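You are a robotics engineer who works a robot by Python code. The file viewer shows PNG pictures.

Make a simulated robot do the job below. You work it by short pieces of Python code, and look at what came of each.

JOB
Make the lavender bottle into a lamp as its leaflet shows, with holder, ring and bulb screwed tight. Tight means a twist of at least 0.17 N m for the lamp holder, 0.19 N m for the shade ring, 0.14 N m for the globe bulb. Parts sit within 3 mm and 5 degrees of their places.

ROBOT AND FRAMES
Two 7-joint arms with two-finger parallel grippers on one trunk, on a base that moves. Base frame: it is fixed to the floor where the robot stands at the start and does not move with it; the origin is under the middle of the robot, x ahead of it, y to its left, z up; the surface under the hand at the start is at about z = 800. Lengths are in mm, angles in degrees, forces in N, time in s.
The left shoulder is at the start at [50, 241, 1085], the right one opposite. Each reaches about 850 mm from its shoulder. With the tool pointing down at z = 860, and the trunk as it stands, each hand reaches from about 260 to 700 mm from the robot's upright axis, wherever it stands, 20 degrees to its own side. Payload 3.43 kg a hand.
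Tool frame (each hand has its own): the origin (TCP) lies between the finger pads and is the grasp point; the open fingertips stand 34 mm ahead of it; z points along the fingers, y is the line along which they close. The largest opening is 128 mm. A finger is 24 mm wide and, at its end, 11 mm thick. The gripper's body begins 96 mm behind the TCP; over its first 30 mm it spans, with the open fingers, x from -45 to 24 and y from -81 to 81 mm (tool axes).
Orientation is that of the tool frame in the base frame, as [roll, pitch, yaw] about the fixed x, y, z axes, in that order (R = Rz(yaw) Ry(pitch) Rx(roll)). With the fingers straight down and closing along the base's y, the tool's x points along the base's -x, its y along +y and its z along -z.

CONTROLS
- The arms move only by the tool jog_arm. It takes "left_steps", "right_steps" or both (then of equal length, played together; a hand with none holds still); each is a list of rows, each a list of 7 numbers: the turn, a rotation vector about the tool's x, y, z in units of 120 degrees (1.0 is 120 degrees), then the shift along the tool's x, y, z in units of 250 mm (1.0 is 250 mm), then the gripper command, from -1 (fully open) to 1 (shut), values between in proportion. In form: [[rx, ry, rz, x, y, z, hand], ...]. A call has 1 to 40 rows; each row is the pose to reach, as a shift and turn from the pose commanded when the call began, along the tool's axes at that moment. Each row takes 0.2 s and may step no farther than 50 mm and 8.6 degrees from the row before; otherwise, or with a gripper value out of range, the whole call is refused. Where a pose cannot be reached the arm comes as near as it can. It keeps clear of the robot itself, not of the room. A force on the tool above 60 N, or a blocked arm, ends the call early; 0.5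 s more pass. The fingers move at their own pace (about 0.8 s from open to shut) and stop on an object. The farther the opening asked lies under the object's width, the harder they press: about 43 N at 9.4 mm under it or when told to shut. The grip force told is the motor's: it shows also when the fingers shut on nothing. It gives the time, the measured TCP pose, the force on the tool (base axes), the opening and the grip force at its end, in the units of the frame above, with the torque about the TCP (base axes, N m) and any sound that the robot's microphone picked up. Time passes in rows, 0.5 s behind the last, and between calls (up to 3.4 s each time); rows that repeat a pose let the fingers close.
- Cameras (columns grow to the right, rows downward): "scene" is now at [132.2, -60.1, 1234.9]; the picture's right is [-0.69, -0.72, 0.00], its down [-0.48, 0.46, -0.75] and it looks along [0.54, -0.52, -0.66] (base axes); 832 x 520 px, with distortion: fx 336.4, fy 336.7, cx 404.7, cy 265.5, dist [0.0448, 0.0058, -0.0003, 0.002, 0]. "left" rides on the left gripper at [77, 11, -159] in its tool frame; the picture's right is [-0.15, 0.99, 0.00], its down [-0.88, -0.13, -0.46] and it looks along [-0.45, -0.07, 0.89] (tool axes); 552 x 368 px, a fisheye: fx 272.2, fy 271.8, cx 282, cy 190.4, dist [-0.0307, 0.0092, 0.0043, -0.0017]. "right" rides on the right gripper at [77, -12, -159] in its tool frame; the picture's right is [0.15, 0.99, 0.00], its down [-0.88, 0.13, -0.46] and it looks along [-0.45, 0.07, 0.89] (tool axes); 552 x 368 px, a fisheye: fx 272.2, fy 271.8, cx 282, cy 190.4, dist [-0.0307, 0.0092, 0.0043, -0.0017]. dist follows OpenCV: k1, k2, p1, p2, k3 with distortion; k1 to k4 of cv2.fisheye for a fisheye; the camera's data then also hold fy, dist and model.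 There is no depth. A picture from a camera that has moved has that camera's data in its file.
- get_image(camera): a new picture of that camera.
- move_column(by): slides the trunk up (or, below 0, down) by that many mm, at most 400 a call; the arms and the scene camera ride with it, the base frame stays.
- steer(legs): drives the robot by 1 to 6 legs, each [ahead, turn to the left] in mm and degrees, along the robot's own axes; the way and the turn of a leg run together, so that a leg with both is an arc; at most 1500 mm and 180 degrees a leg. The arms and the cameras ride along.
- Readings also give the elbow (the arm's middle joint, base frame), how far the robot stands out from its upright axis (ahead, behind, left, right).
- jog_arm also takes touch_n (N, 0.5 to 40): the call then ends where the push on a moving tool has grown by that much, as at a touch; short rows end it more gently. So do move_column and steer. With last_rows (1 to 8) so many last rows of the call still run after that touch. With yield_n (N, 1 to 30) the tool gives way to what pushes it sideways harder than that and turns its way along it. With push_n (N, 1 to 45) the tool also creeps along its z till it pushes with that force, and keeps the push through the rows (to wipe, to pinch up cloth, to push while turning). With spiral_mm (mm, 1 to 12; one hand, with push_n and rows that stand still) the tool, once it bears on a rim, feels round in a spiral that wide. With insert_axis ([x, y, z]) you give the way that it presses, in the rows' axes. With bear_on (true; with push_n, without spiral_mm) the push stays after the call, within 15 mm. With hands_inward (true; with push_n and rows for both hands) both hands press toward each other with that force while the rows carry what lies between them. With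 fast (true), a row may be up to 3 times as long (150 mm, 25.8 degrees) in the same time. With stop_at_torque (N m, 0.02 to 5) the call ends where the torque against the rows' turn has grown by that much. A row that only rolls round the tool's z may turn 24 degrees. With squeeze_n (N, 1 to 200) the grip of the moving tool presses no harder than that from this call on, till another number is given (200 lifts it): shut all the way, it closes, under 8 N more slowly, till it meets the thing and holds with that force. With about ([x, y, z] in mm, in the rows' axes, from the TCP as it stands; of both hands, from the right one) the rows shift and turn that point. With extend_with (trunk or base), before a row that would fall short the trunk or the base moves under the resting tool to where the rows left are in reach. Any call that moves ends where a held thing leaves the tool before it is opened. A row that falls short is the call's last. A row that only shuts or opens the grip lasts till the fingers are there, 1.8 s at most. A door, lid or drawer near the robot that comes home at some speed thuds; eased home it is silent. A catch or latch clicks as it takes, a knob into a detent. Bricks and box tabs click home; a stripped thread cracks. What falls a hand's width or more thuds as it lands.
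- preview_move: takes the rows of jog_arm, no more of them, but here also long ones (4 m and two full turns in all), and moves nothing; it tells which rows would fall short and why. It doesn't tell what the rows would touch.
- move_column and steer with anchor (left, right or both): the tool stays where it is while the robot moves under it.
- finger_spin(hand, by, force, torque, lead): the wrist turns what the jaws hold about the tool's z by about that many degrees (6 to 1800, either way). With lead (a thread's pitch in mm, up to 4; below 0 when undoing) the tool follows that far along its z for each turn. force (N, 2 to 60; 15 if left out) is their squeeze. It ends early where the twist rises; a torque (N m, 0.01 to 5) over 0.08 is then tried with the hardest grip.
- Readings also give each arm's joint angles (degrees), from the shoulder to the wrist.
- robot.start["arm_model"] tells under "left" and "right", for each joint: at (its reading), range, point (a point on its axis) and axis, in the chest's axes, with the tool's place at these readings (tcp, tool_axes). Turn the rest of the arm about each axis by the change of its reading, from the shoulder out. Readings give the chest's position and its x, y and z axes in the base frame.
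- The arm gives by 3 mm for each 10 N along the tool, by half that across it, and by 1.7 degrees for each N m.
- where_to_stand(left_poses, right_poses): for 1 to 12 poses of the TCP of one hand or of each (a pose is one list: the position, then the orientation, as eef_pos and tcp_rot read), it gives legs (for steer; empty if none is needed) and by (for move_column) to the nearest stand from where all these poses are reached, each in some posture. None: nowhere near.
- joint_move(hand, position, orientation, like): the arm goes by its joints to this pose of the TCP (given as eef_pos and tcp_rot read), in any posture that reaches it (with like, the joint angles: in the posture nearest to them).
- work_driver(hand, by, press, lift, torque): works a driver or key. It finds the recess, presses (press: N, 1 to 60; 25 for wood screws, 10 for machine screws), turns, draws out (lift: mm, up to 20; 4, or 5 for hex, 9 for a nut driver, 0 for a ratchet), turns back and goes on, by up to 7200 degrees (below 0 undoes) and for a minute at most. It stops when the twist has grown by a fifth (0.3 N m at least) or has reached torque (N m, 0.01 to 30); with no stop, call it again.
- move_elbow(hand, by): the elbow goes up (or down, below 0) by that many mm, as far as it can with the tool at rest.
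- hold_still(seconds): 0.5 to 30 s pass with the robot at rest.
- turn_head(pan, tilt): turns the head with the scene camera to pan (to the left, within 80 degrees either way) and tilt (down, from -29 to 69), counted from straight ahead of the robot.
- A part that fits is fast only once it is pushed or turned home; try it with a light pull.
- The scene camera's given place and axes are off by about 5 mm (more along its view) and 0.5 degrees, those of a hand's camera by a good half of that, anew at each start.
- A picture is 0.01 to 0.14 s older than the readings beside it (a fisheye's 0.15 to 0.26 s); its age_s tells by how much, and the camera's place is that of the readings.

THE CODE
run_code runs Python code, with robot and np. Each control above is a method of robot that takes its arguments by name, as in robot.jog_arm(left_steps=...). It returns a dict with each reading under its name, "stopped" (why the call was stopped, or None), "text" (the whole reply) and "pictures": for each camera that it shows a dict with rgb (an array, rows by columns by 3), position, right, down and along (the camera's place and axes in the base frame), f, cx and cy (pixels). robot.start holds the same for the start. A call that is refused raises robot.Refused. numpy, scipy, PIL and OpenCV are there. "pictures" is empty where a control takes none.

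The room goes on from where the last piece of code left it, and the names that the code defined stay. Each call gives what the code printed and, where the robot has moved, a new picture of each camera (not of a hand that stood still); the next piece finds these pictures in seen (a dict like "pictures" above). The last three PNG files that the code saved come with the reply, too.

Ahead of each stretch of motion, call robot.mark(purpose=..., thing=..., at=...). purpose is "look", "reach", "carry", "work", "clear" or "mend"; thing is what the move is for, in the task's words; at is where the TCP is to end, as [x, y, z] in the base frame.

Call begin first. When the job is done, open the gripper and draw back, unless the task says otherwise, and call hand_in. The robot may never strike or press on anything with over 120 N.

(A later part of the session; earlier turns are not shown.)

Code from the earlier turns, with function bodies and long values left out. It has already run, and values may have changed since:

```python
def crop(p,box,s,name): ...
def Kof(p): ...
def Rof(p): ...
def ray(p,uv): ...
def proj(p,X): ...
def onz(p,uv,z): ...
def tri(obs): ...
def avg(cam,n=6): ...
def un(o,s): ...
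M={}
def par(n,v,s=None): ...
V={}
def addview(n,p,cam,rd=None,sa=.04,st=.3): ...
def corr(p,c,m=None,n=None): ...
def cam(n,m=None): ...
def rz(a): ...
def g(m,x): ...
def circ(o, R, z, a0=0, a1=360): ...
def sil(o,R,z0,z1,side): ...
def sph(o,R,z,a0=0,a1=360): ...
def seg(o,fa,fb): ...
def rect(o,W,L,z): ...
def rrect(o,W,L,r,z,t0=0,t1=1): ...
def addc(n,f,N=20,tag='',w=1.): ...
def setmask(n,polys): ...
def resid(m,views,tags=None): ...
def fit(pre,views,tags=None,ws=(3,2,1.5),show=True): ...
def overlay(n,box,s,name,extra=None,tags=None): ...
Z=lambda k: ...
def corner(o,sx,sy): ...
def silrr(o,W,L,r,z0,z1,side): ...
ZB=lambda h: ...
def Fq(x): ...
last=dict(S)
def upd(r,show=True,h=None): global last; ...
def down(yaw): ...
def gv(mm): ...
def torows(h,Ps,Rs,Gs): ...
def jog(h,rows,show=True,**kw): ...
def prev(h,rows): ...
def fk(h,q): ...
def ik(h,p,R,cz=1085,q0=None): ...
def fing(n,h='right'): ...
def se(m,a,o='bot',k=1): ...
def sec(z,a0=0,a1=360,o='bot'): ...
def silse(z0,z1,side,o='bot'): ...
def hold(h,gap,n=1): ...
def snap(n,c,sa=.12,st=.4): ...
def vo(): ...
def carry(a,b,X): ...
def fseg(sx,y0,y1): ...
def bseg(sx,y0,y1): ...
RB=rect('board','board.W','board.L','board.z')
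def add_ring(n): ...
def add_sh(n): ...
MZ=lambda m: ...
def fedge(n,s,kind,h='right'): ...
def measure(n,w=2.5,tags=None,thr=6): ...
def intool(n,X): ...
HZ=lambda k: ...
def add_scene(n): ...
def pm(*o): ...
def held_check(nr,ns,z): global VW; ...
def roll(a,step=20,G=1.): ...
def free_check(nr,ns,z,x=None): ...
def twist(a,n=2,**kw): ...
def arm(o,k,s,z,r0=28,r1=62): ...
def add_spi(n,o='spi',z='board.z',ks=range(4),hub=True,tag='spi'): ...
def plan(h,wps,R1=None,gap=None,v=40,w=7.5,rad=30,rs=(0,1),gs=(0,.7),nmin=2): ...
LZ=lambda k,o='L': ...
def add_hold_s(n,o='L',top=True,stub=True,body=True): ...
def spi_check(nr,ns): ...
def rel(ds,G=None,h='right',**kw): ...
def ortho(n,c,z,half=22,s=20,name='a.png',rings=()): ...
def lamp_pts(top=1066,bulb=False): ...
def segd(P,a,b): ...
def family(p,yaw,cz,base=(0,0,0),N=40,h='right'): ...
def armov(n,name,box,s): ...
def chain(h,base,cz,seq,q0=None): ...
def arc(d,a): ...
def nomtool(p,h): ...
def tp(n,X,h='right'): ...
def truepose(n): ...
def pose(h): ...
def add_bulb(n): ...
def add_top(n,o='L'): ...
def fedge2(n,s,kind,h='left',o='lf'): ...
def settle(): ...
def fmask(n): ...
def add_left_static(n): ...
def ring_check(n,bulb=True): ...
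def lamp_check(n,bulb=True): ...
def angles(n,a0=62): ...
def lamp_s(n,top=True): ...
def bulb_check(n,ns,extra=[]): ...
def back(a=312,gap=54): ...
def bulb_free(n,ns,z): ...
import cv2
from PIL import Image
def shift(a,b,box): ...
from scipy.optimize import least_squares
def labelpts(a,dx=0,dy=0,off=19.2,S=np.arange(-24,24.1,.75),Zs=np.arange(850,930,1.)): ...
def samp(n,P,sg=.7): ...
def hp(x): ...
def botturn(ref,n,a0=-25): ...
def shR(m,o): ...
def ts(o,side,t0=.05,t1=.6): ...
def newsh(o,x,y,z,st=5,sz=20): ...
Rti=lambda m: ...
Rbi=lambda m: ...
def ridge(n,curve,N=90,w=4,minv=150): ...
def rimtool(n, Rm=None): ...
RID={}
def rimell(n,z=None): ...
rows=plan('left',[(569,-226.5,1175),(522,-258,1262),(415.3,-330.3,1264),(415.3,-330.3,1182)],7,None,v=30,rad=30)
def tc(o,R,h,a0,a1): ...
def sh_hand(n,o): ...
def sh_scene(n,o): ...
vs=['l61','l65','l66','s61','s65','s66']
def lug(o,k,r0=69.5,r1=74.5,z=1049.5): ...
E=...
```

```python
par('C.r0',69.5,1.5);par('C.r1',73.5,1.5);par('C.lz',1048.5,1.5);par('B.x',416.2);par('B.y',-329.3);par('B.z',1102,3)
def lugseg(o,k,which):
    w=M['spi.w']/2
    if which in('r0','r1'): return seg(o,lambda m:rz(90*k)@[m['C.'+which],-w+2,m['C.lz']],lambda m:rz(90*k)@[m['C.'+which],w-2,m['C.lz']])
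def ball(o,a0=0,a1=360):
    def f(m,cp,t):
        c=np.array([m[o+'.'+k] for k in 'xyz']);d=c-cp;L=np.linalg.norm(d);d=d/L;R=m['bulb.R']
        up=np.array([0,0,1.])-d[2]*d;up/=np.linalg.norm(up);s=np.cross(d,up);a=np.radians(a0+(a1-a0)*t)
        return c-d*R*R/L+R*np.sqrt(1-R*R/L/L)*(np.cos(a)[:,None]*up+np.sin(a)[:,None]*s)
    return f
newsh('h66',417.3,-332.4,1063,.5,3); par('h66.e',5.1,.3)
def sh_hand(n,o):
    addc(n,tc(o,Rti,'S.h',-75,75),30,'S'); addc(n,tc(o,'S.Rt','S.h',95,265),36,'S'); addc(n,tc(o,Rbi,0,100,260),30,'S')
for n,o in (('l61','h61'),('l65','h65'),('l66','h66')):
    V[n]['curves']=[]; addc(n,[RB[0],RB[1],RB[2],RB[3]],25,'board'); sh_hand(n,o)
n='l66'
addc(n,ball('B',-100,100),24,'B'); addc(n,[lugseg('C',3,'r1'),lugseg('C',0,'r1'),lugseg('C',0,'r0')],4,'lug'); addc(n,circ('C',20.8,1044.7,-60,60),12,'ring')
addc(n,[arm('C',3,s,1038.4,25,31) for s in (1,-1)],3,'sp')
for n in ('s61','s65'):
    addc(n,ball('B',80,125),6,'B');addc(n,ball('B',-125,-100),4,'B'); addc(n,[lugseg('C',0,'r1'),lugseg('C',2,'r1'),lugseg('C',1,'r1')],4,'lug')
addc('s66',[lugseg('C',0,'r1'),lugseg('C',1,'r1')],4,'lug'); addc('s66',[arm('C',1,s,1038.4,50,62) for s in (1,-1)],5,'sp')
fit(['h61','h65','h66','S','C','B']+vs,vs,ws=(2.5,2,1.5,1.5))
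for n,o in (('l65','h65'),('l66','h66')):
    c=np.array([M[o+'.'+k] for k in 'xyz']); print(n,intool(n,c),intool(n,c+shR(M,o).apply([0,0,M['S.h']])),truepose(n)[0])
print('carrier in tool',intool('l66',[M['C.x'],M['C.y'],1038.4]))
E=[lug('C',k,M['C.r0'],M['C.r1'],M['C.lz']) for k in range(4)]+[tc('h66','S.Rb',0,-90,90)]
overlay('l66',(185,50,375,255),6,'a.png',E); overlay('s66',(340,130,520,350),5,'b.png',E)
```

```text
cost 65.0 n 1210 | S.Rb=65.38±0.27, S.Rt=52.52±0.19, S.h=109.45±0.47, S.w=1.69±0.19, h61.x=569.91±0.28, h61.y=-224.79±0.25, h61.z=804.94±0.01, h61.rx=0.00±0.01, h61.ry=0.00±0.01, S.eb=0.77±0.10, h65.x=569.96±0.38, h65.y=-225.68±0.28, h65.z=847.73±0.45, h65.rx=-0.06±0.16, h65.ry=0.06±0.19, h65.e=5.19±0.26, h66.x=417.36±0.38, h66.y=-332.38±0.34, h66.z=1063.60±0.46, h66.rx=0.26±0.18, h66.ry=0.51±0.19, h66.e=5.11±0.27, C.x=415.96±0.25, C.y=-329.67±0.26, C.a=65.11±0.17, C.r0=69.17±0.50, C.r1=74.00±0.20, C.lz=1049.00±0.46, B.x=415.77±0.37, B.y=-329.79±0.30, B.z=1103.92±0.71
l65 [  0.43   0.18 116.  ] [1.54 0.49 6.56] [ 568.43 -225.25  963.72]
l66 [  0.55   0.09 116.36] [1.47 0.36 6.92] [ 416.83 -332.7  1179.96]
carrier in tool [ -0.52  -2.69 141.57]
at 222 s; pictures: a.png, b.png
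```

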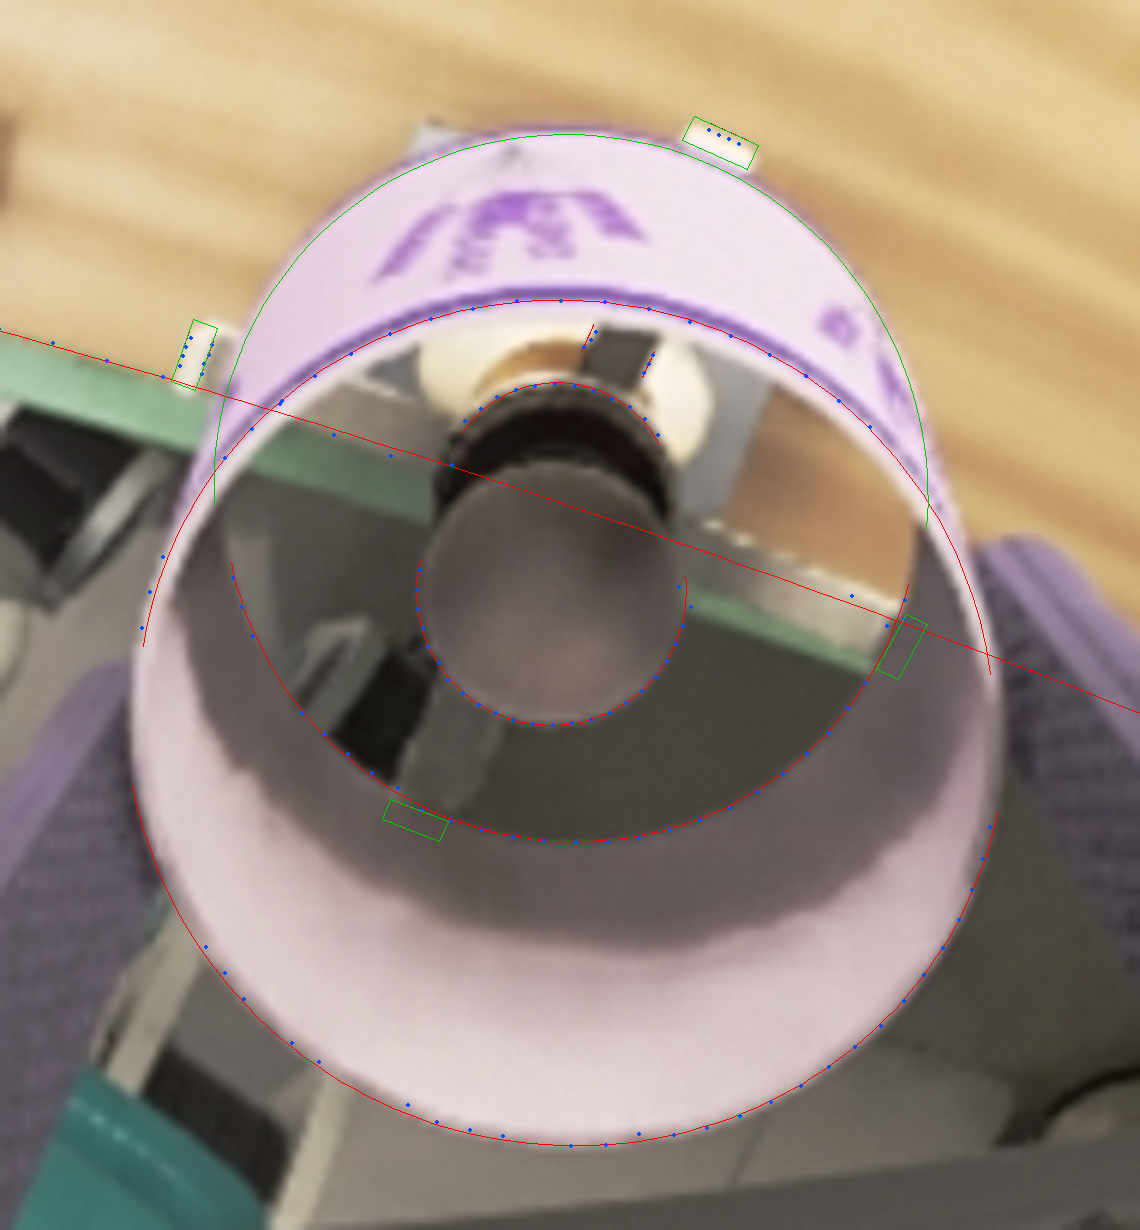

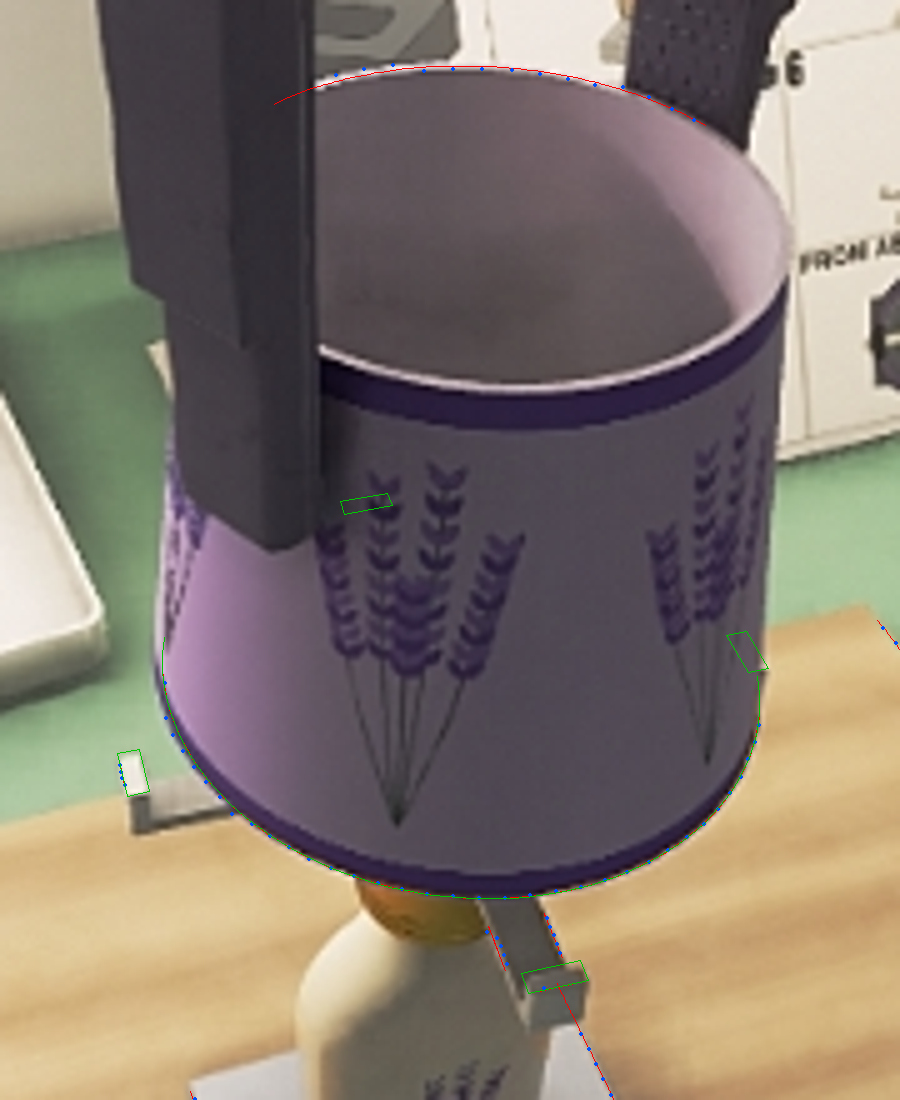

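```python
d=np.array([-1.6,2.6,0])
rel([d*.7+[0,0,-3],d+[0,0,-7],d+[0,0,-10],d+[0,0,-13],d+[0,0,-16],d+[0,0,-19],d+[0,0,-21],d+[0,0,-21.5]],h='left',touch_n=2.0)
settle(); print(last['left_mean force'],last['left_finger_gap'],last['left_gripper_force'])
snap('l67','left'); snap('s67','scene',.15,1)
def shview(i,z,e=5.1,dxy=(0,0)):
    o='h%d'%i;l='l%d'%i;s='s%d'%i
    newsh(o,M['C.x']+dxy[0],M['C.y']+dxy[1],z,.5,3); par(o+'.e',e,.3)
    if l in V:
        n=l;V[n]['curves']=[]; addc(n,[RB[0],RB[1],RB[2],RB[3]],25,'board')
        addc(n,tc(o,'S.Rt','S.h',95,265),36,'S'); addc(n,tc(o,Rbi,0,100,260),30,'S')
        addc(n,ball('B',-100,100),24,'B'); addc(n,[lugseg('C',3,'r1'),lugseg('C',0,'r1'),lugseg('C',0,'r0')],4,'lug'); addc(n,circ('C',20.8,1044.7,-60,60),12,'ring')
    n=s;V[n]['curves']=[];add_scene(n); addc(n,tc(o,'S.Rb',0,-80,-12),20,'S');addc(n,tc(o,'S.Rb',0,30,80),16,'S'); addc(n,tc(o,'S.Rt','S.h',130,230),16,'S'); addc(n,[lugseg('C',0,'r1'),lugseg('C',1,'r1')],4,'lug')
    return o,l,s
o,l,s=shview(67,1042)
fit([o,l,s],[l,s],ws=(3,2,1.5,1.5))
print('carrier in tool',intool(l,[M['C.x'],M['C.y'],1038.4]),'shade',intool(l,[M[o+'.'+k] for k in 'xyz']))
E=[lug('C',k,M['C.r0'],M['C.r1'],M['C.lz']) for k in range(4)]+[tc(o,'S.Rb',0,-90,90)]
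overlay(l,(185,50,375,255),6,'a.png',E); overlay(s,(340,140,520,360),5,'b.png',E)
```

```text
left eef_pos=[417.3, -329.3, 1159.5] tcp_rot=[-179.9, 0.0, 6.8] wrist_force=[-0.9, 0.3, -0.2] moment=[0.02, 0.0, 0.03] finger_gap=104.6 gripper_force=6.0 joint angles=[125.9, 10.0, -99.1, 84.7, 125.4, -91.5, -57.8]
  t 224.1 stopped None chest [121.0, -47.8, 1197.8] {"left joints allow a turn about the tool's z of": [120.0, -250.0]}
[-0.22, 0.08, -0.79] 104.6 6.7
cost 18.9 n 356 | h67.x=416.27±0.28, h67.y=-329.12±0.29, h67.z=1043.45±0.37, h67.rx=0.17±0.21, h67.ry=0.49±0.21, h67.e=5.14±0.25
carrier in tool [ -0.14   0.9  121.96] shade [  0.22   0.36 116.91]
at 225 s; pictures: scene, left, a.png, b.png
```

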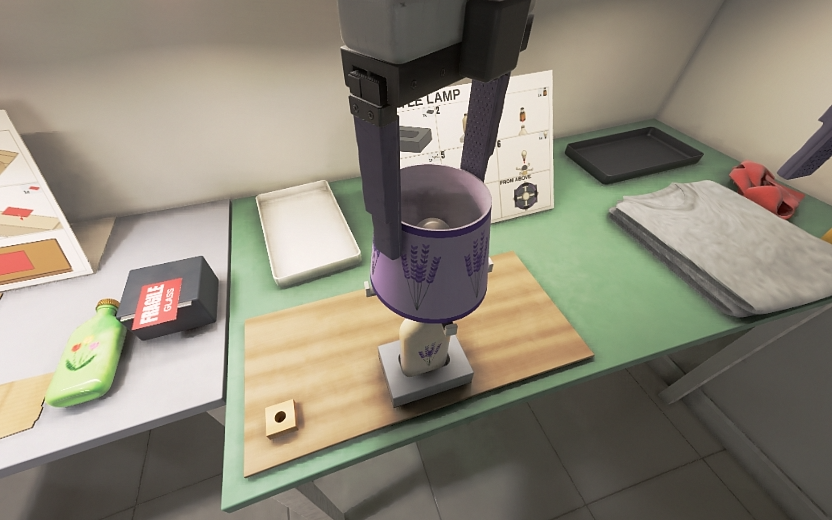

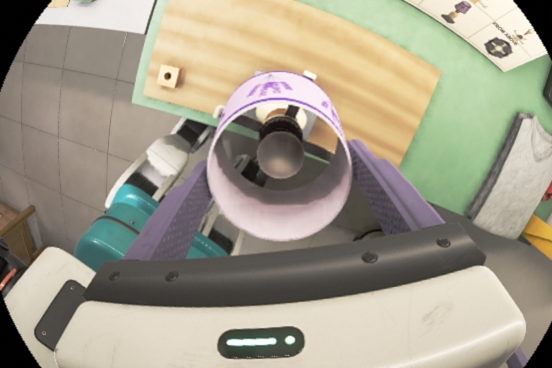

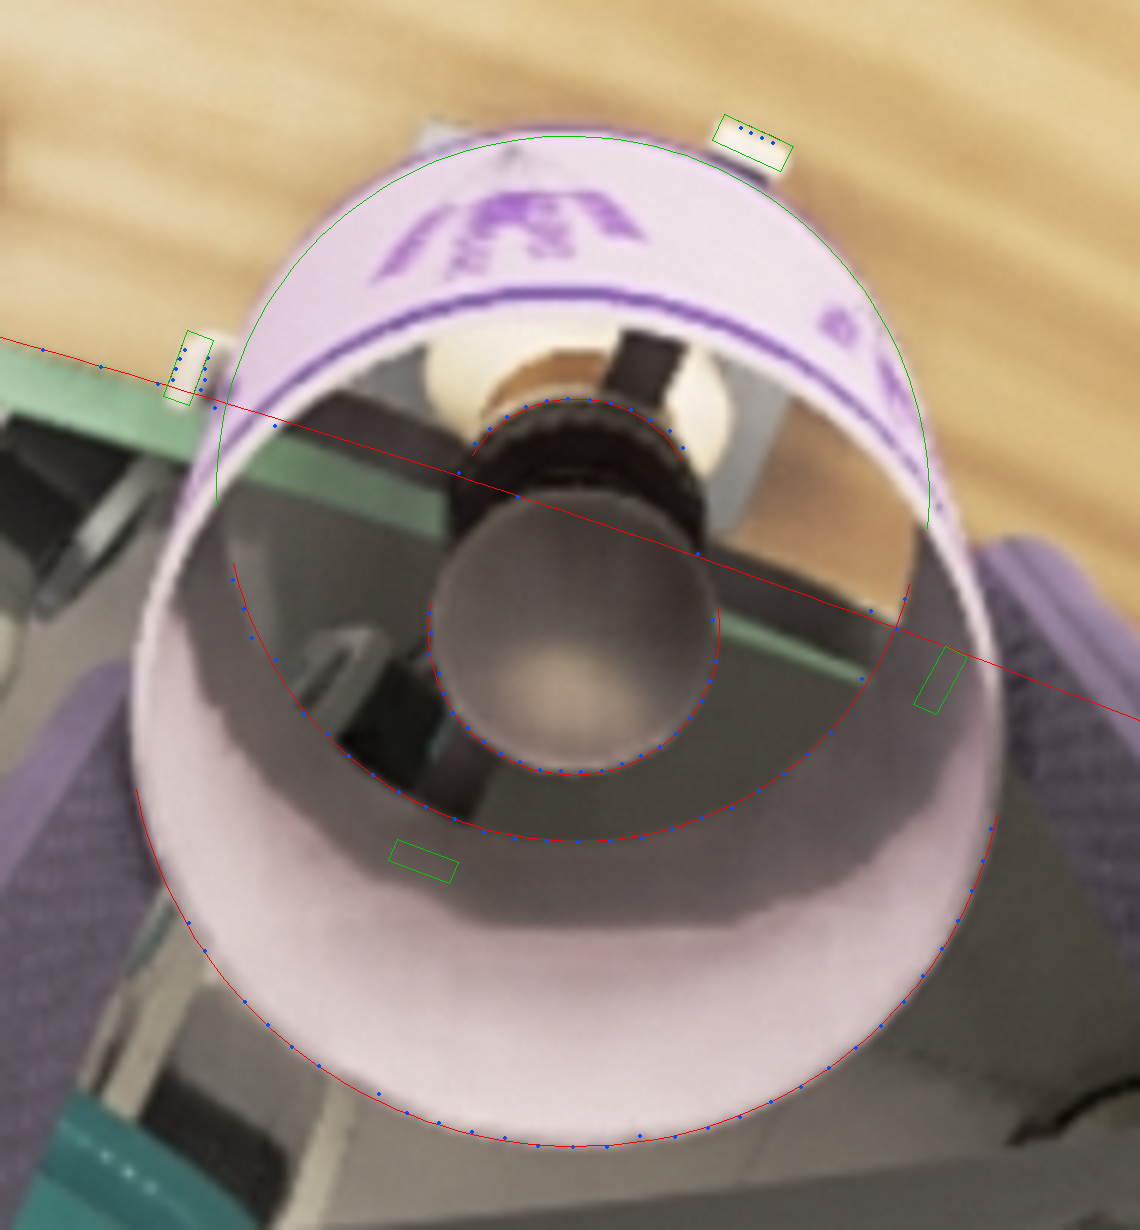

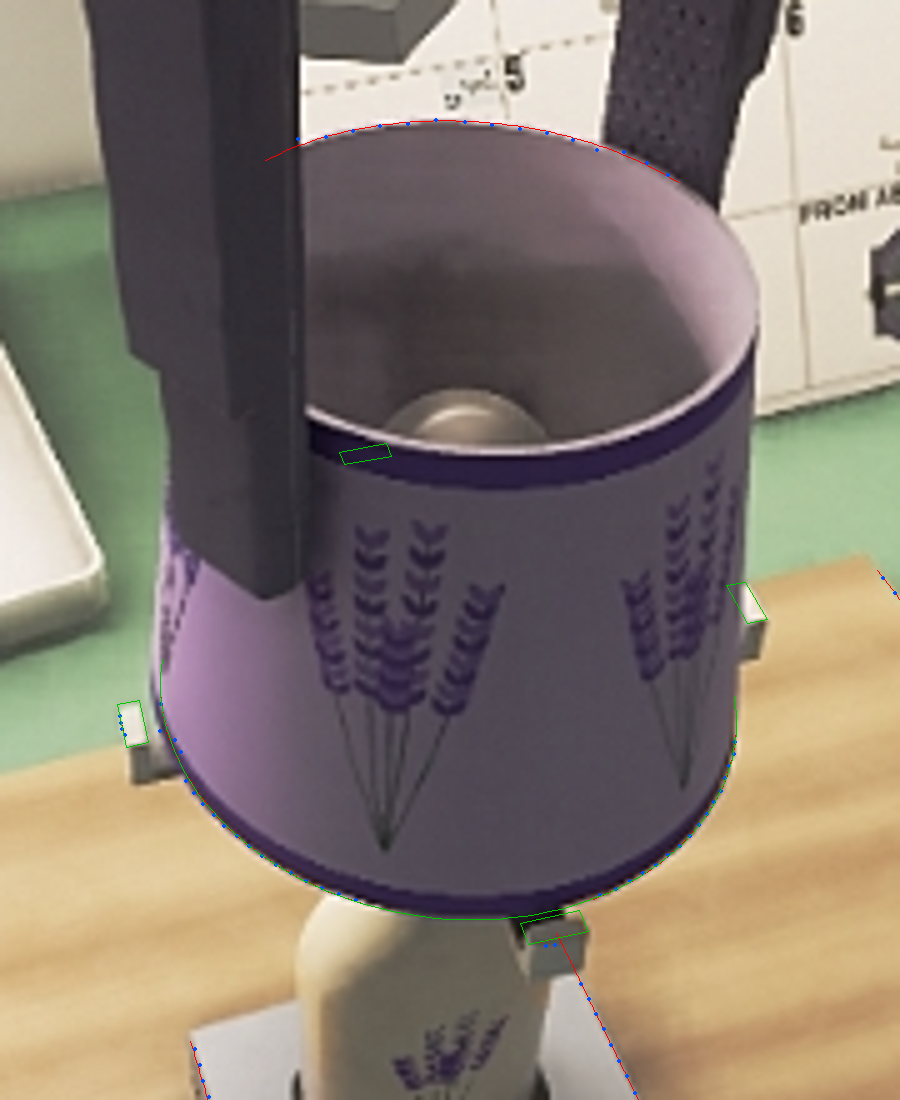

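```python
d=np.array([-.8,-.5,0])
rel([d+[0,0,-z] for z in (1.5,2.8,3.8,4.6,5.3,6,6.7,7.4,8.1)],h='left',touch_n=1.5)
settle(); print(last['left_mean force'],last['left_moment'],last['left_finger_gap'],last['left_gripper_force'])
snap('l68','left'); snap('s68','scene',.15,1)
o,l,s=shview(68,1038.5)
fit([o,l,s],[l,s],ws=(3,2,1.5,1.5))
print('carrier in tool',intool(l,[M['C.x'],M['C.y'],1038.4]),'shade',intool(l,[M[o+'.'+k] for k in 'xyz']))
E=[lug('C',k,M['C.r0'],M['C.r1'],M['C.lz']) for k in range(4)]+[tc(o,'S.Rb',0,-90,90)]
overlay(l,(185,50,375,255),6,'a.png',E); overlay(s,(340,140,520,360),5,'b.png',E)
```

```text
left eef_pos=[415.0, -330.1, 1154.6] tcp_rot=[-179.9, 0.0, 6.8] wrist_force=[0.3, -0.1, 0.1] moment=[-0.05, -0.02, -0.01] finger_gap=104.6 gripper_force=6.7 joint angles=[125.5, 9.8, -99.1, 85.2, 125.0, -91.0, -57.4]
  t 226.3 stopped stopped in row 6 (left hand): the force on the tool changed by as much as was asked; the commanded pose now lies on the row's line, as far along as the tool got chest [121.0, -47.7, 1197.8] {"left joints allow a turn about the tool's z of": [120.0, -250.0], 'stopped in row 6 (left hand)': "the force on the tool changed by as much as was asked; the commanded pose now lies on the row's line, as far along as the tool got"}
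[0.33, 0.04, 0.32] [-0.02, 0.01, 0.02] 104.6 6.3
cost 18.1 n 343 | h68.x=414.81±0.28, h68.y=-329.77±0.28, h68.z=1039.18±0.38, h68.rx=0.09±0.22, h68.ry=0.31±0.21, h68.e=5.18±0.26
carrier in tool [  2.43   0.39 116.42] shade [  1.28   0.35 115.64]
at 227 s; pictures: scene, left, a.png, b.png
```

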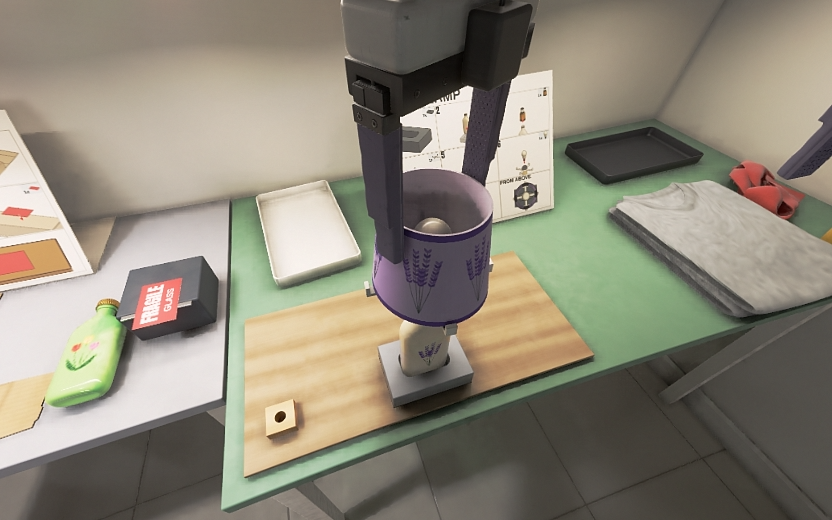

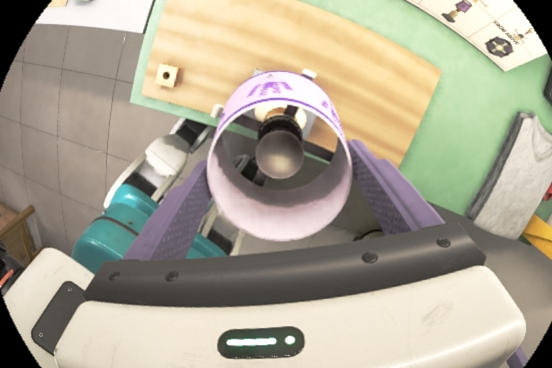

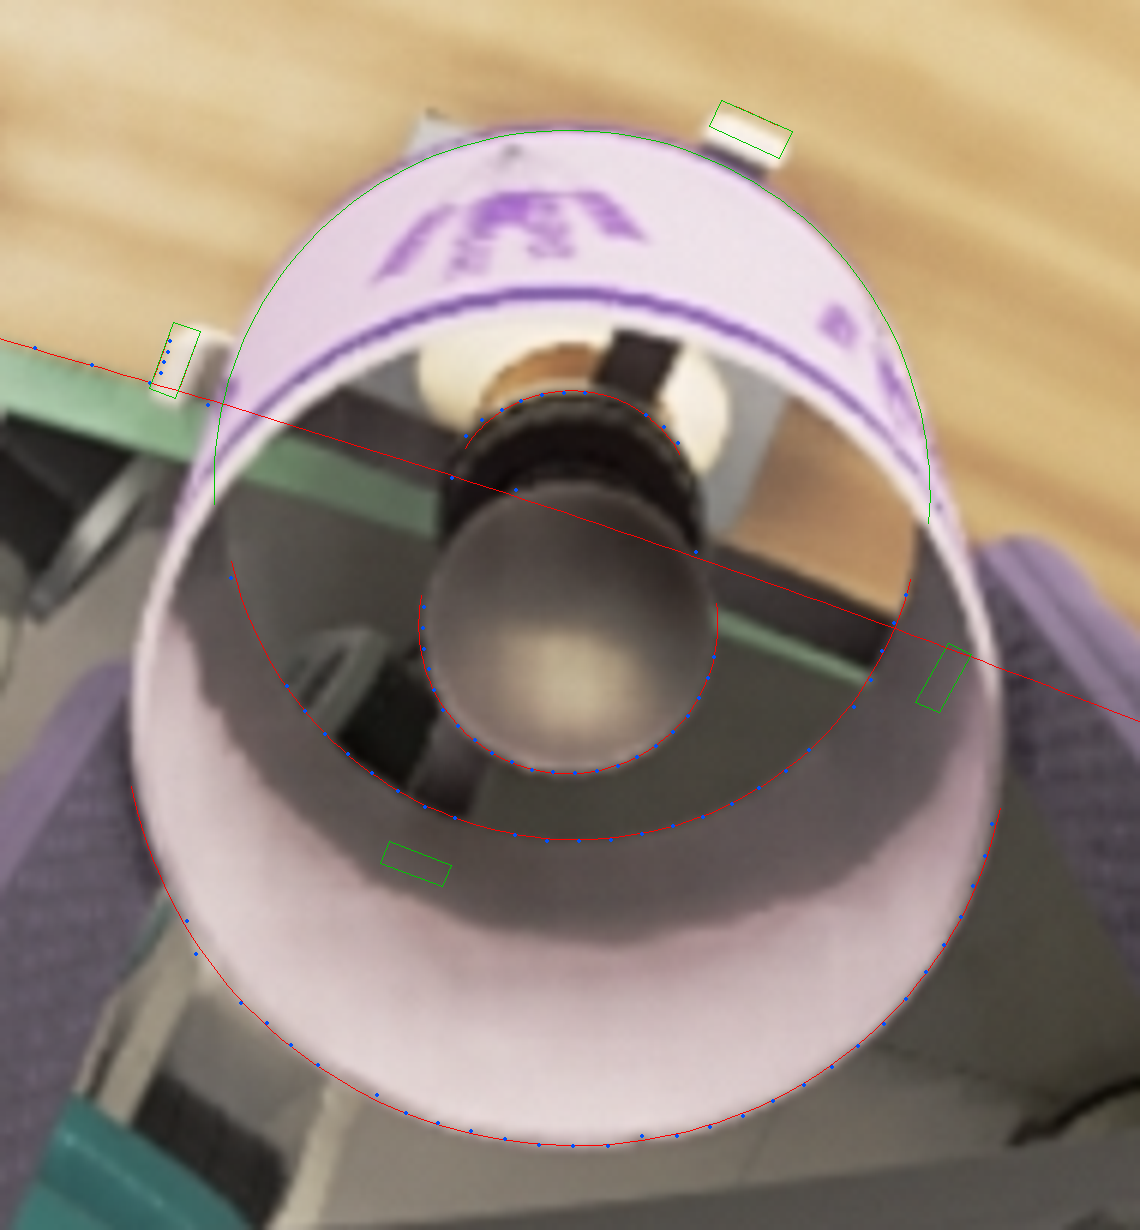

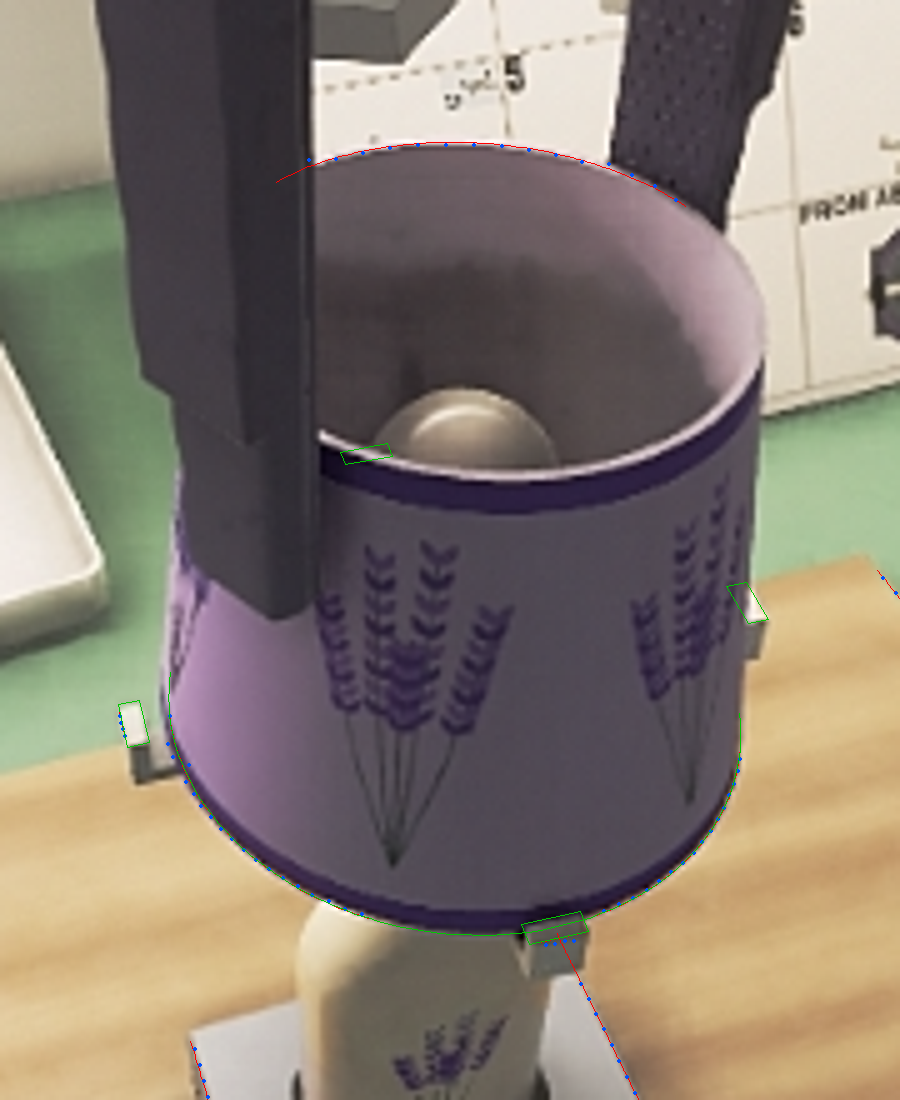

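```python
robot.mark(purpose='clear',thing='shade',at=[530,-140,1235])
jog('left',[[0,0,0,0,0,0,gv(x)] for x in (108,113,128)])
settle()
snap('l69','left'); snap('s69','scene',.15,1)
o,l,s=shview(69,1038.5,e=0); par(o+'.e',0,3)
fit([o,l,s],[l,s],ws=(3,2,1.5,1.5))
RID[l]=ridge(l,tc(o,51.3,'S.h',0,360),w=4); print(rimell(l,7.4))
E=[lug('C',k,M['C.r0'],M['C.r1'],M['C.lz']) for k in range(4)]+[tc(o,'S.Rb',0,-90,90)]
overlay(l,(185,50,375,255),6,'a.png',E); overlay(s,(340,140,520,360),5,'b.png',E)
```

```text
left eef_pos=[415.0, -330.1, 1154.7] tcp_rot=[-179.9, 0.0, 6.8] wrist_force=[0.6, -0.1, -0.3] moment=[0.04, -0.01, -0.02] finger_gap=127.6 gripper_force=0.0 joint angles=[125.5, 9.9, -99.1, 85.2, 125.0, -91.0, -57.4]
  t 228.1 stopped None chest [121.0, -47.8, 1197.8] {'left_mean force': [0.07, 0.03, -0.17], 'right_mean force': [0.08, 0.11, 0.21], "left joints allow a turn about the tool's z of": [120.0, -250.0]}
cost 20.6 n 352 | h69.x=414.15±0.27, h69.y=-329.39±0.31, h69.z=1039.24±0.37, h69.rx=0.19±0.23, h69.ry=0.48±0.20, h69.e=-0.92±0.55
(array([ 0.23, -0.1 , 51.36, 51.5 ]), 0.24)
at 229 s; pictures: scene, left, a.png, b.png
```

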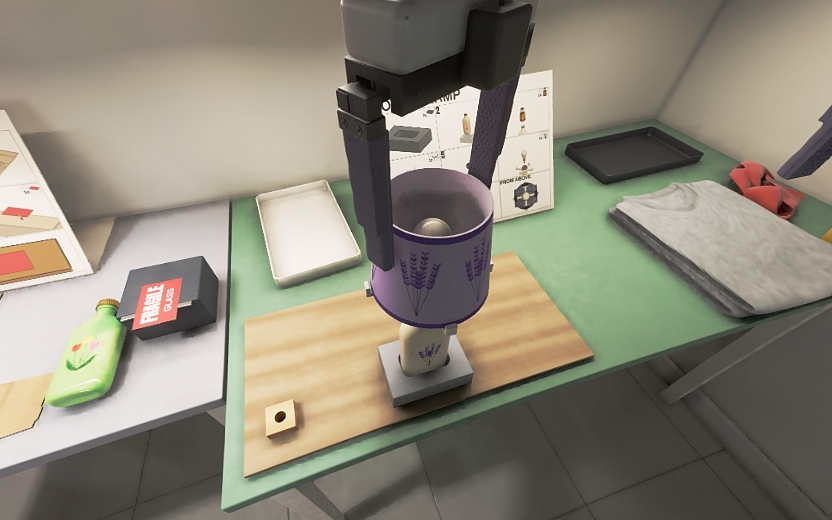

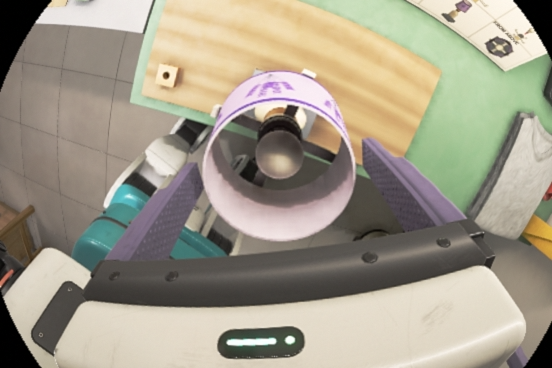

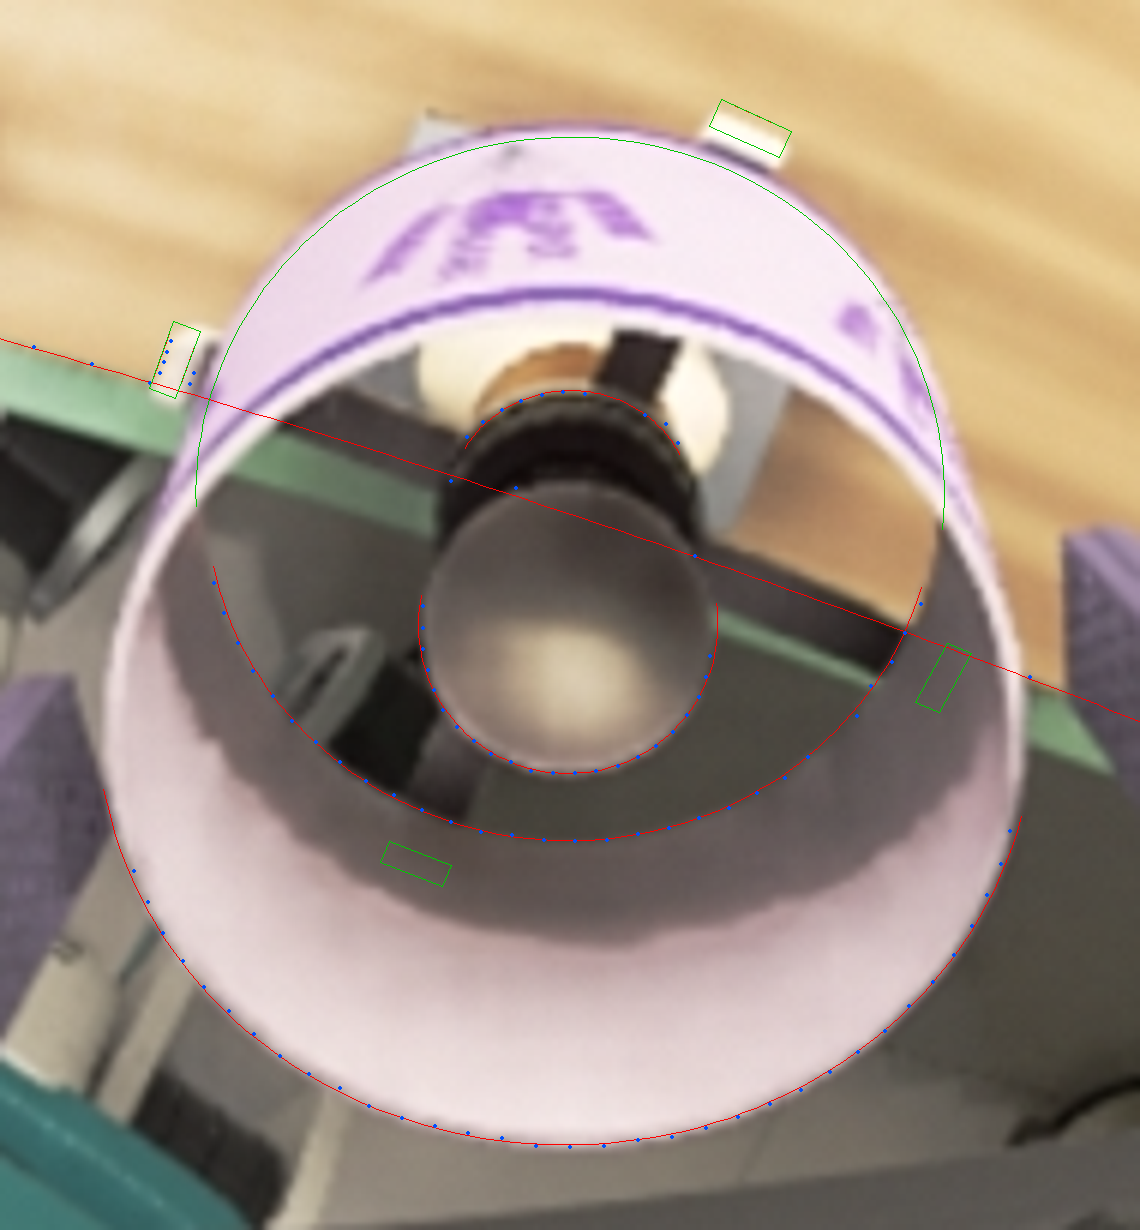

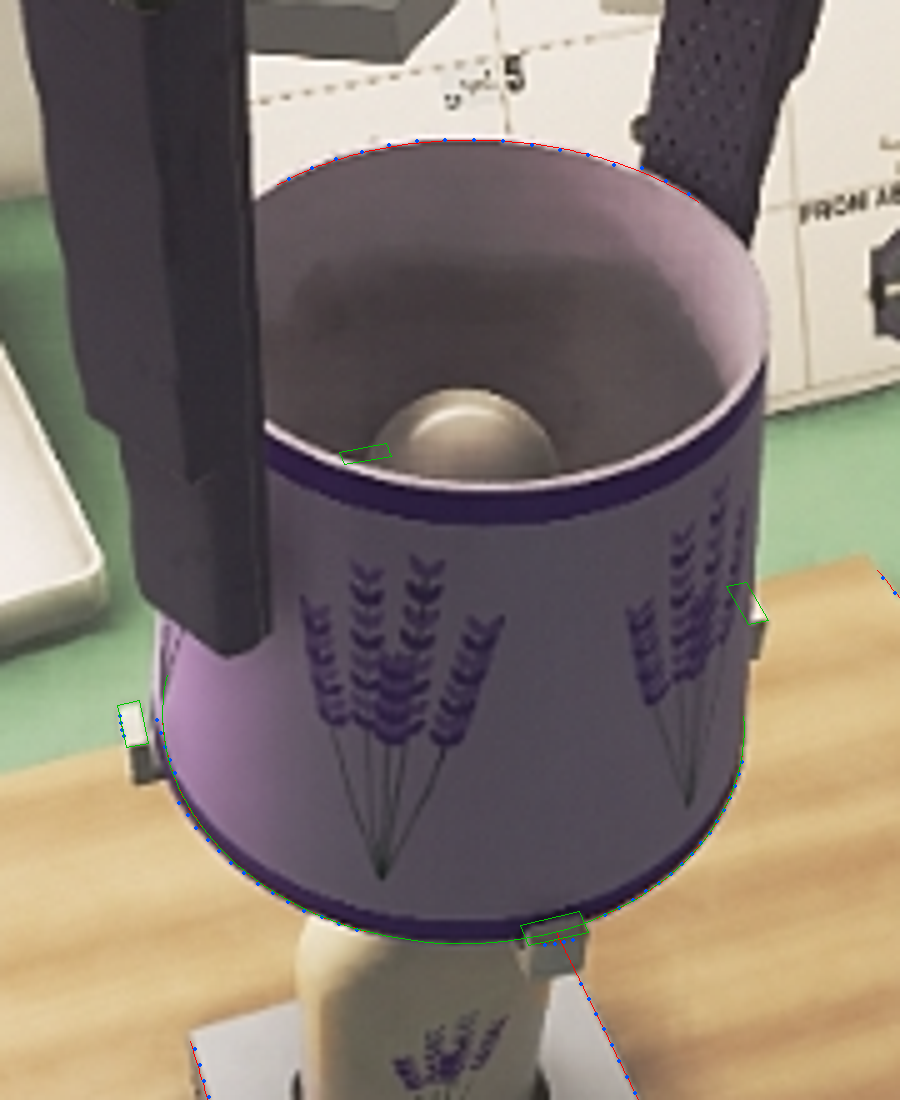

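```python
p,R=pose('left')
rows=plan('left',[p+[0,0,85],(530,-140,1235)],None,None,v=34,rad=35)
prev('left',rows)
jog('left',rows)
settle()
snap('s70','scene',.15,1); snap('l70','left')
Image.fromarray(cv2.resize(V['s70']['p']['rgb'][60:420,340:570],None,fx=4,fy=4,interpolation=cv2.INTER_CUBIC)).save('a.png')
print(botturn('s58','s70'))
```

```text
12 rows: every row is in reach
left eef_pos=[533.9, -140.5, 1237.9] tcp_rot=[-180.0, 0.0, 6.8] wrist_force=[0.1, 0.2, -0.1] moment=[-0.01, 0.03, 0.0] finger_gap=127.6 gripper_force=0.0 joint angles=[135.1, 45.6, -95.4, 101.2, 127.4, -109.4, -69.4]
  t 231.3 stopped None chest [121.0, -47.9, 1198.1] {"left joints allow a turn about the tool's z of": [100.0, -260.0]}
(array([ 7.54, -1.1 ,  1.16]), 0.0279)
at 232 s; pictures: scene, left, a.png
```

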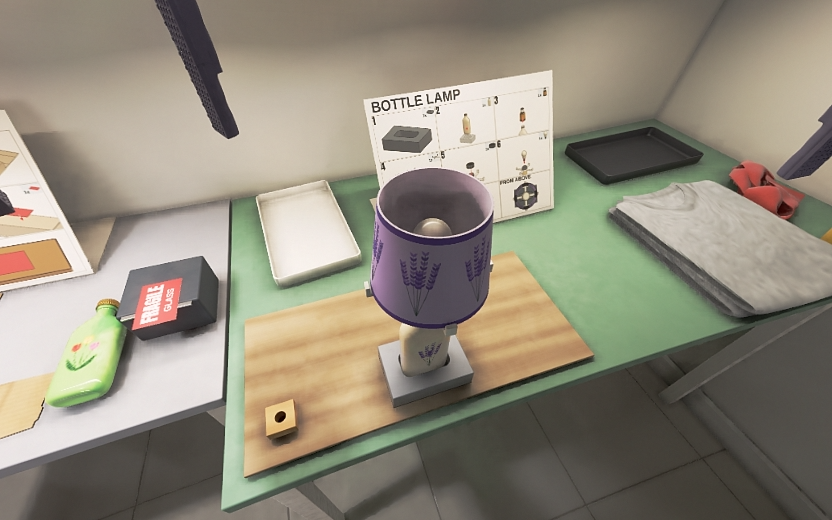

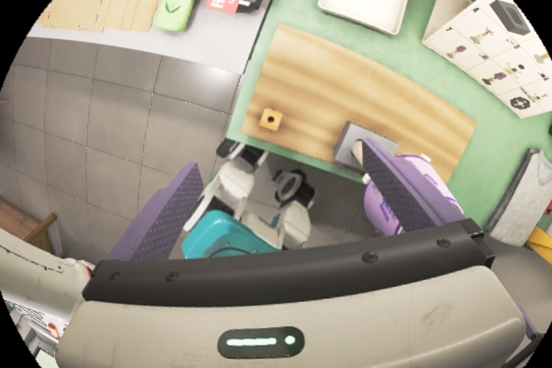

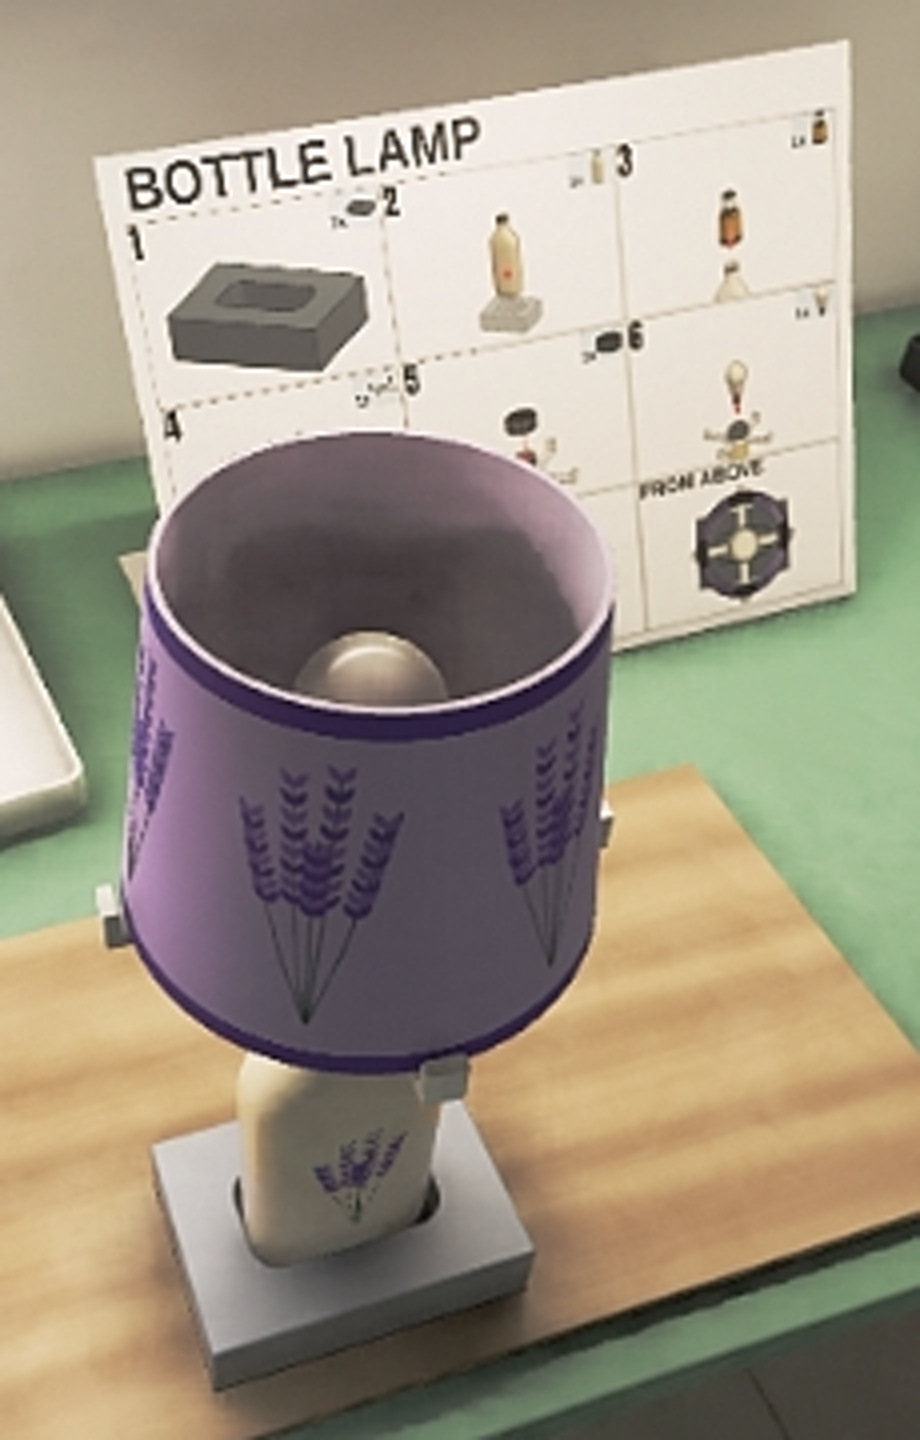

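```python
o='h69';n='s70';par(o+'.e',0,.01);par('S.Rb',66.5,2)
par('fz.x',417.1);par('fz.y',-331.1);par('fz.a',-21)
V[n]['curves']=[];addc(n,[RB[0],RB[2],RB[3]],25,'board');R_=rect('fz','foot.W','foot.L','foot.z');addc(n,[R_[0],R_[2],R_[3]],20,'foot')
addc(n,tc(o,'S.Rb',0,-80,5),24,'S');addc(n,tc(o,'S.Rb',0,32,80),14,'S');addc(n,tc(o,'S.Rt','S.h',120,240),24,'S');addc(n,[ts(o,1,.2,.9),ts(o,-1,.2,.9)],12,'S');addc(n,[lugseg('C',0,'r1'),lugseg('C',2,'r1')],4,'lug')
addc('l69',tc(o,'S.Rb',0,-45,45),20,'S')
fit([o,'S','fz',n,'l69','s69'],[n,'l69','s69'],ws=(2,1.5,1.5))
print('carrier',M['C.x'],M['C.y'],'bulb',M['B.x'],M['B.y'],'bottle turn from CW limit',botturn('s58','s70'))
overlay(n,(340,140,520,420),5,'a.png',[lug('C',k,M['C.r0'],M['C.r1'],M['C.lz']) for k in range(3)])
```

```text
cost 31.2 n 603 | S.Rb=66.20±0.16, S.Rt=52.09±0.30, S.h=109.50±0.45, S.w=2.06±0.26, S.eb=0.50±1.00, h69.x=414.73±0.21, h69.y=-329.23±0.25, h69.z=1039.68±0.51, h69.rx=0.20±0.18, h69.ry=0.03±0.25, h69.e=-0.00±0.01, fz.x=417.13±0.35, fz.y=-331.37±0.30, fz.a=-21.03±0.38
carrier 415.9581256086891 -329.6742159951243 bulb 415.7723923597014 -329.7903566163903 bottle turn from CW limit (array([ 7.46, -0.23,  0.39]), 0.0274)
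at 232 s; pictures: a.png
```

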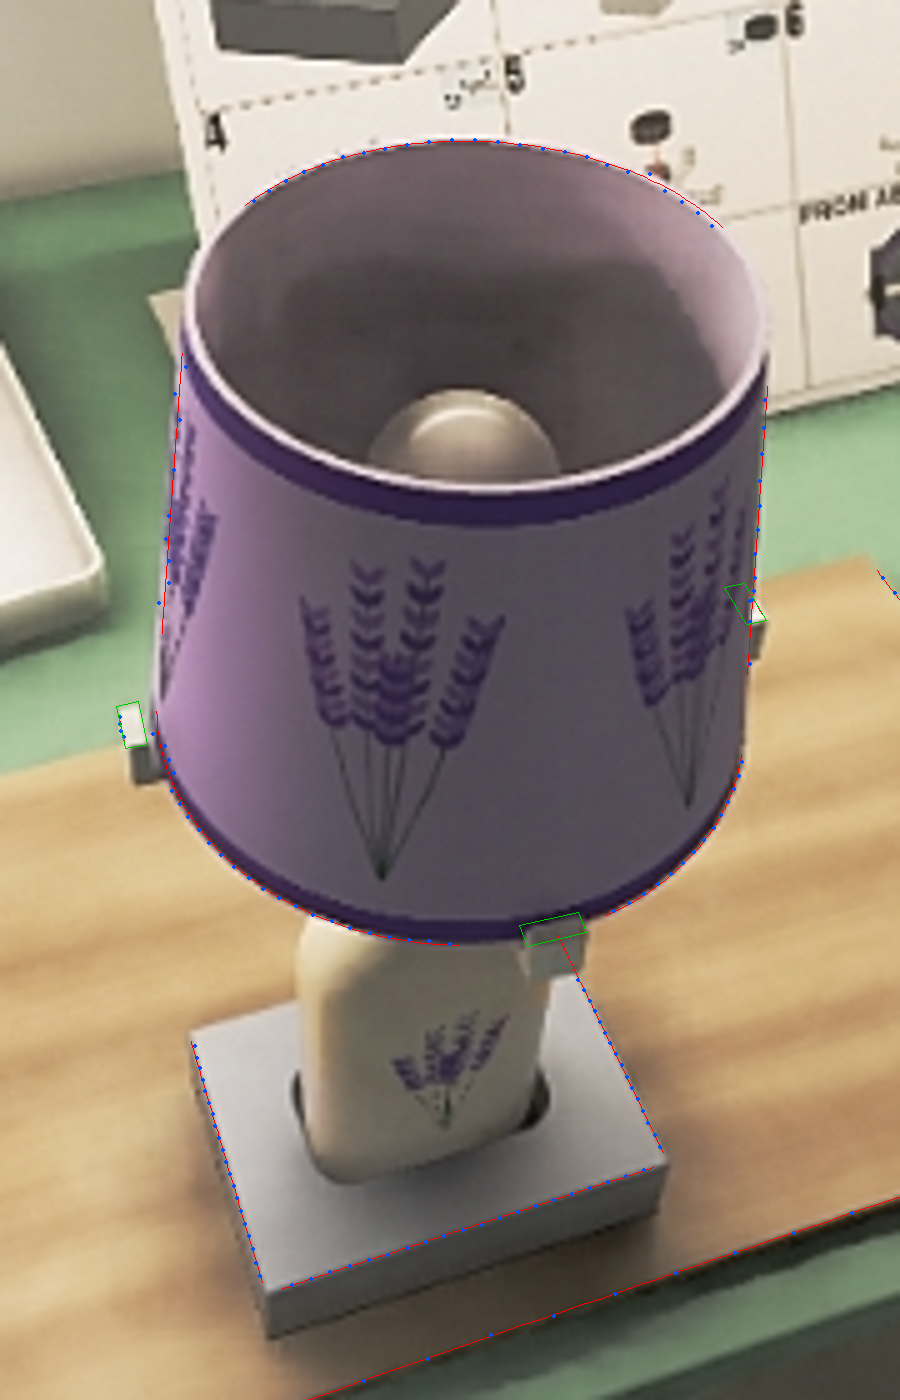

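Request:
hand_in()

```text
Handed in.
```

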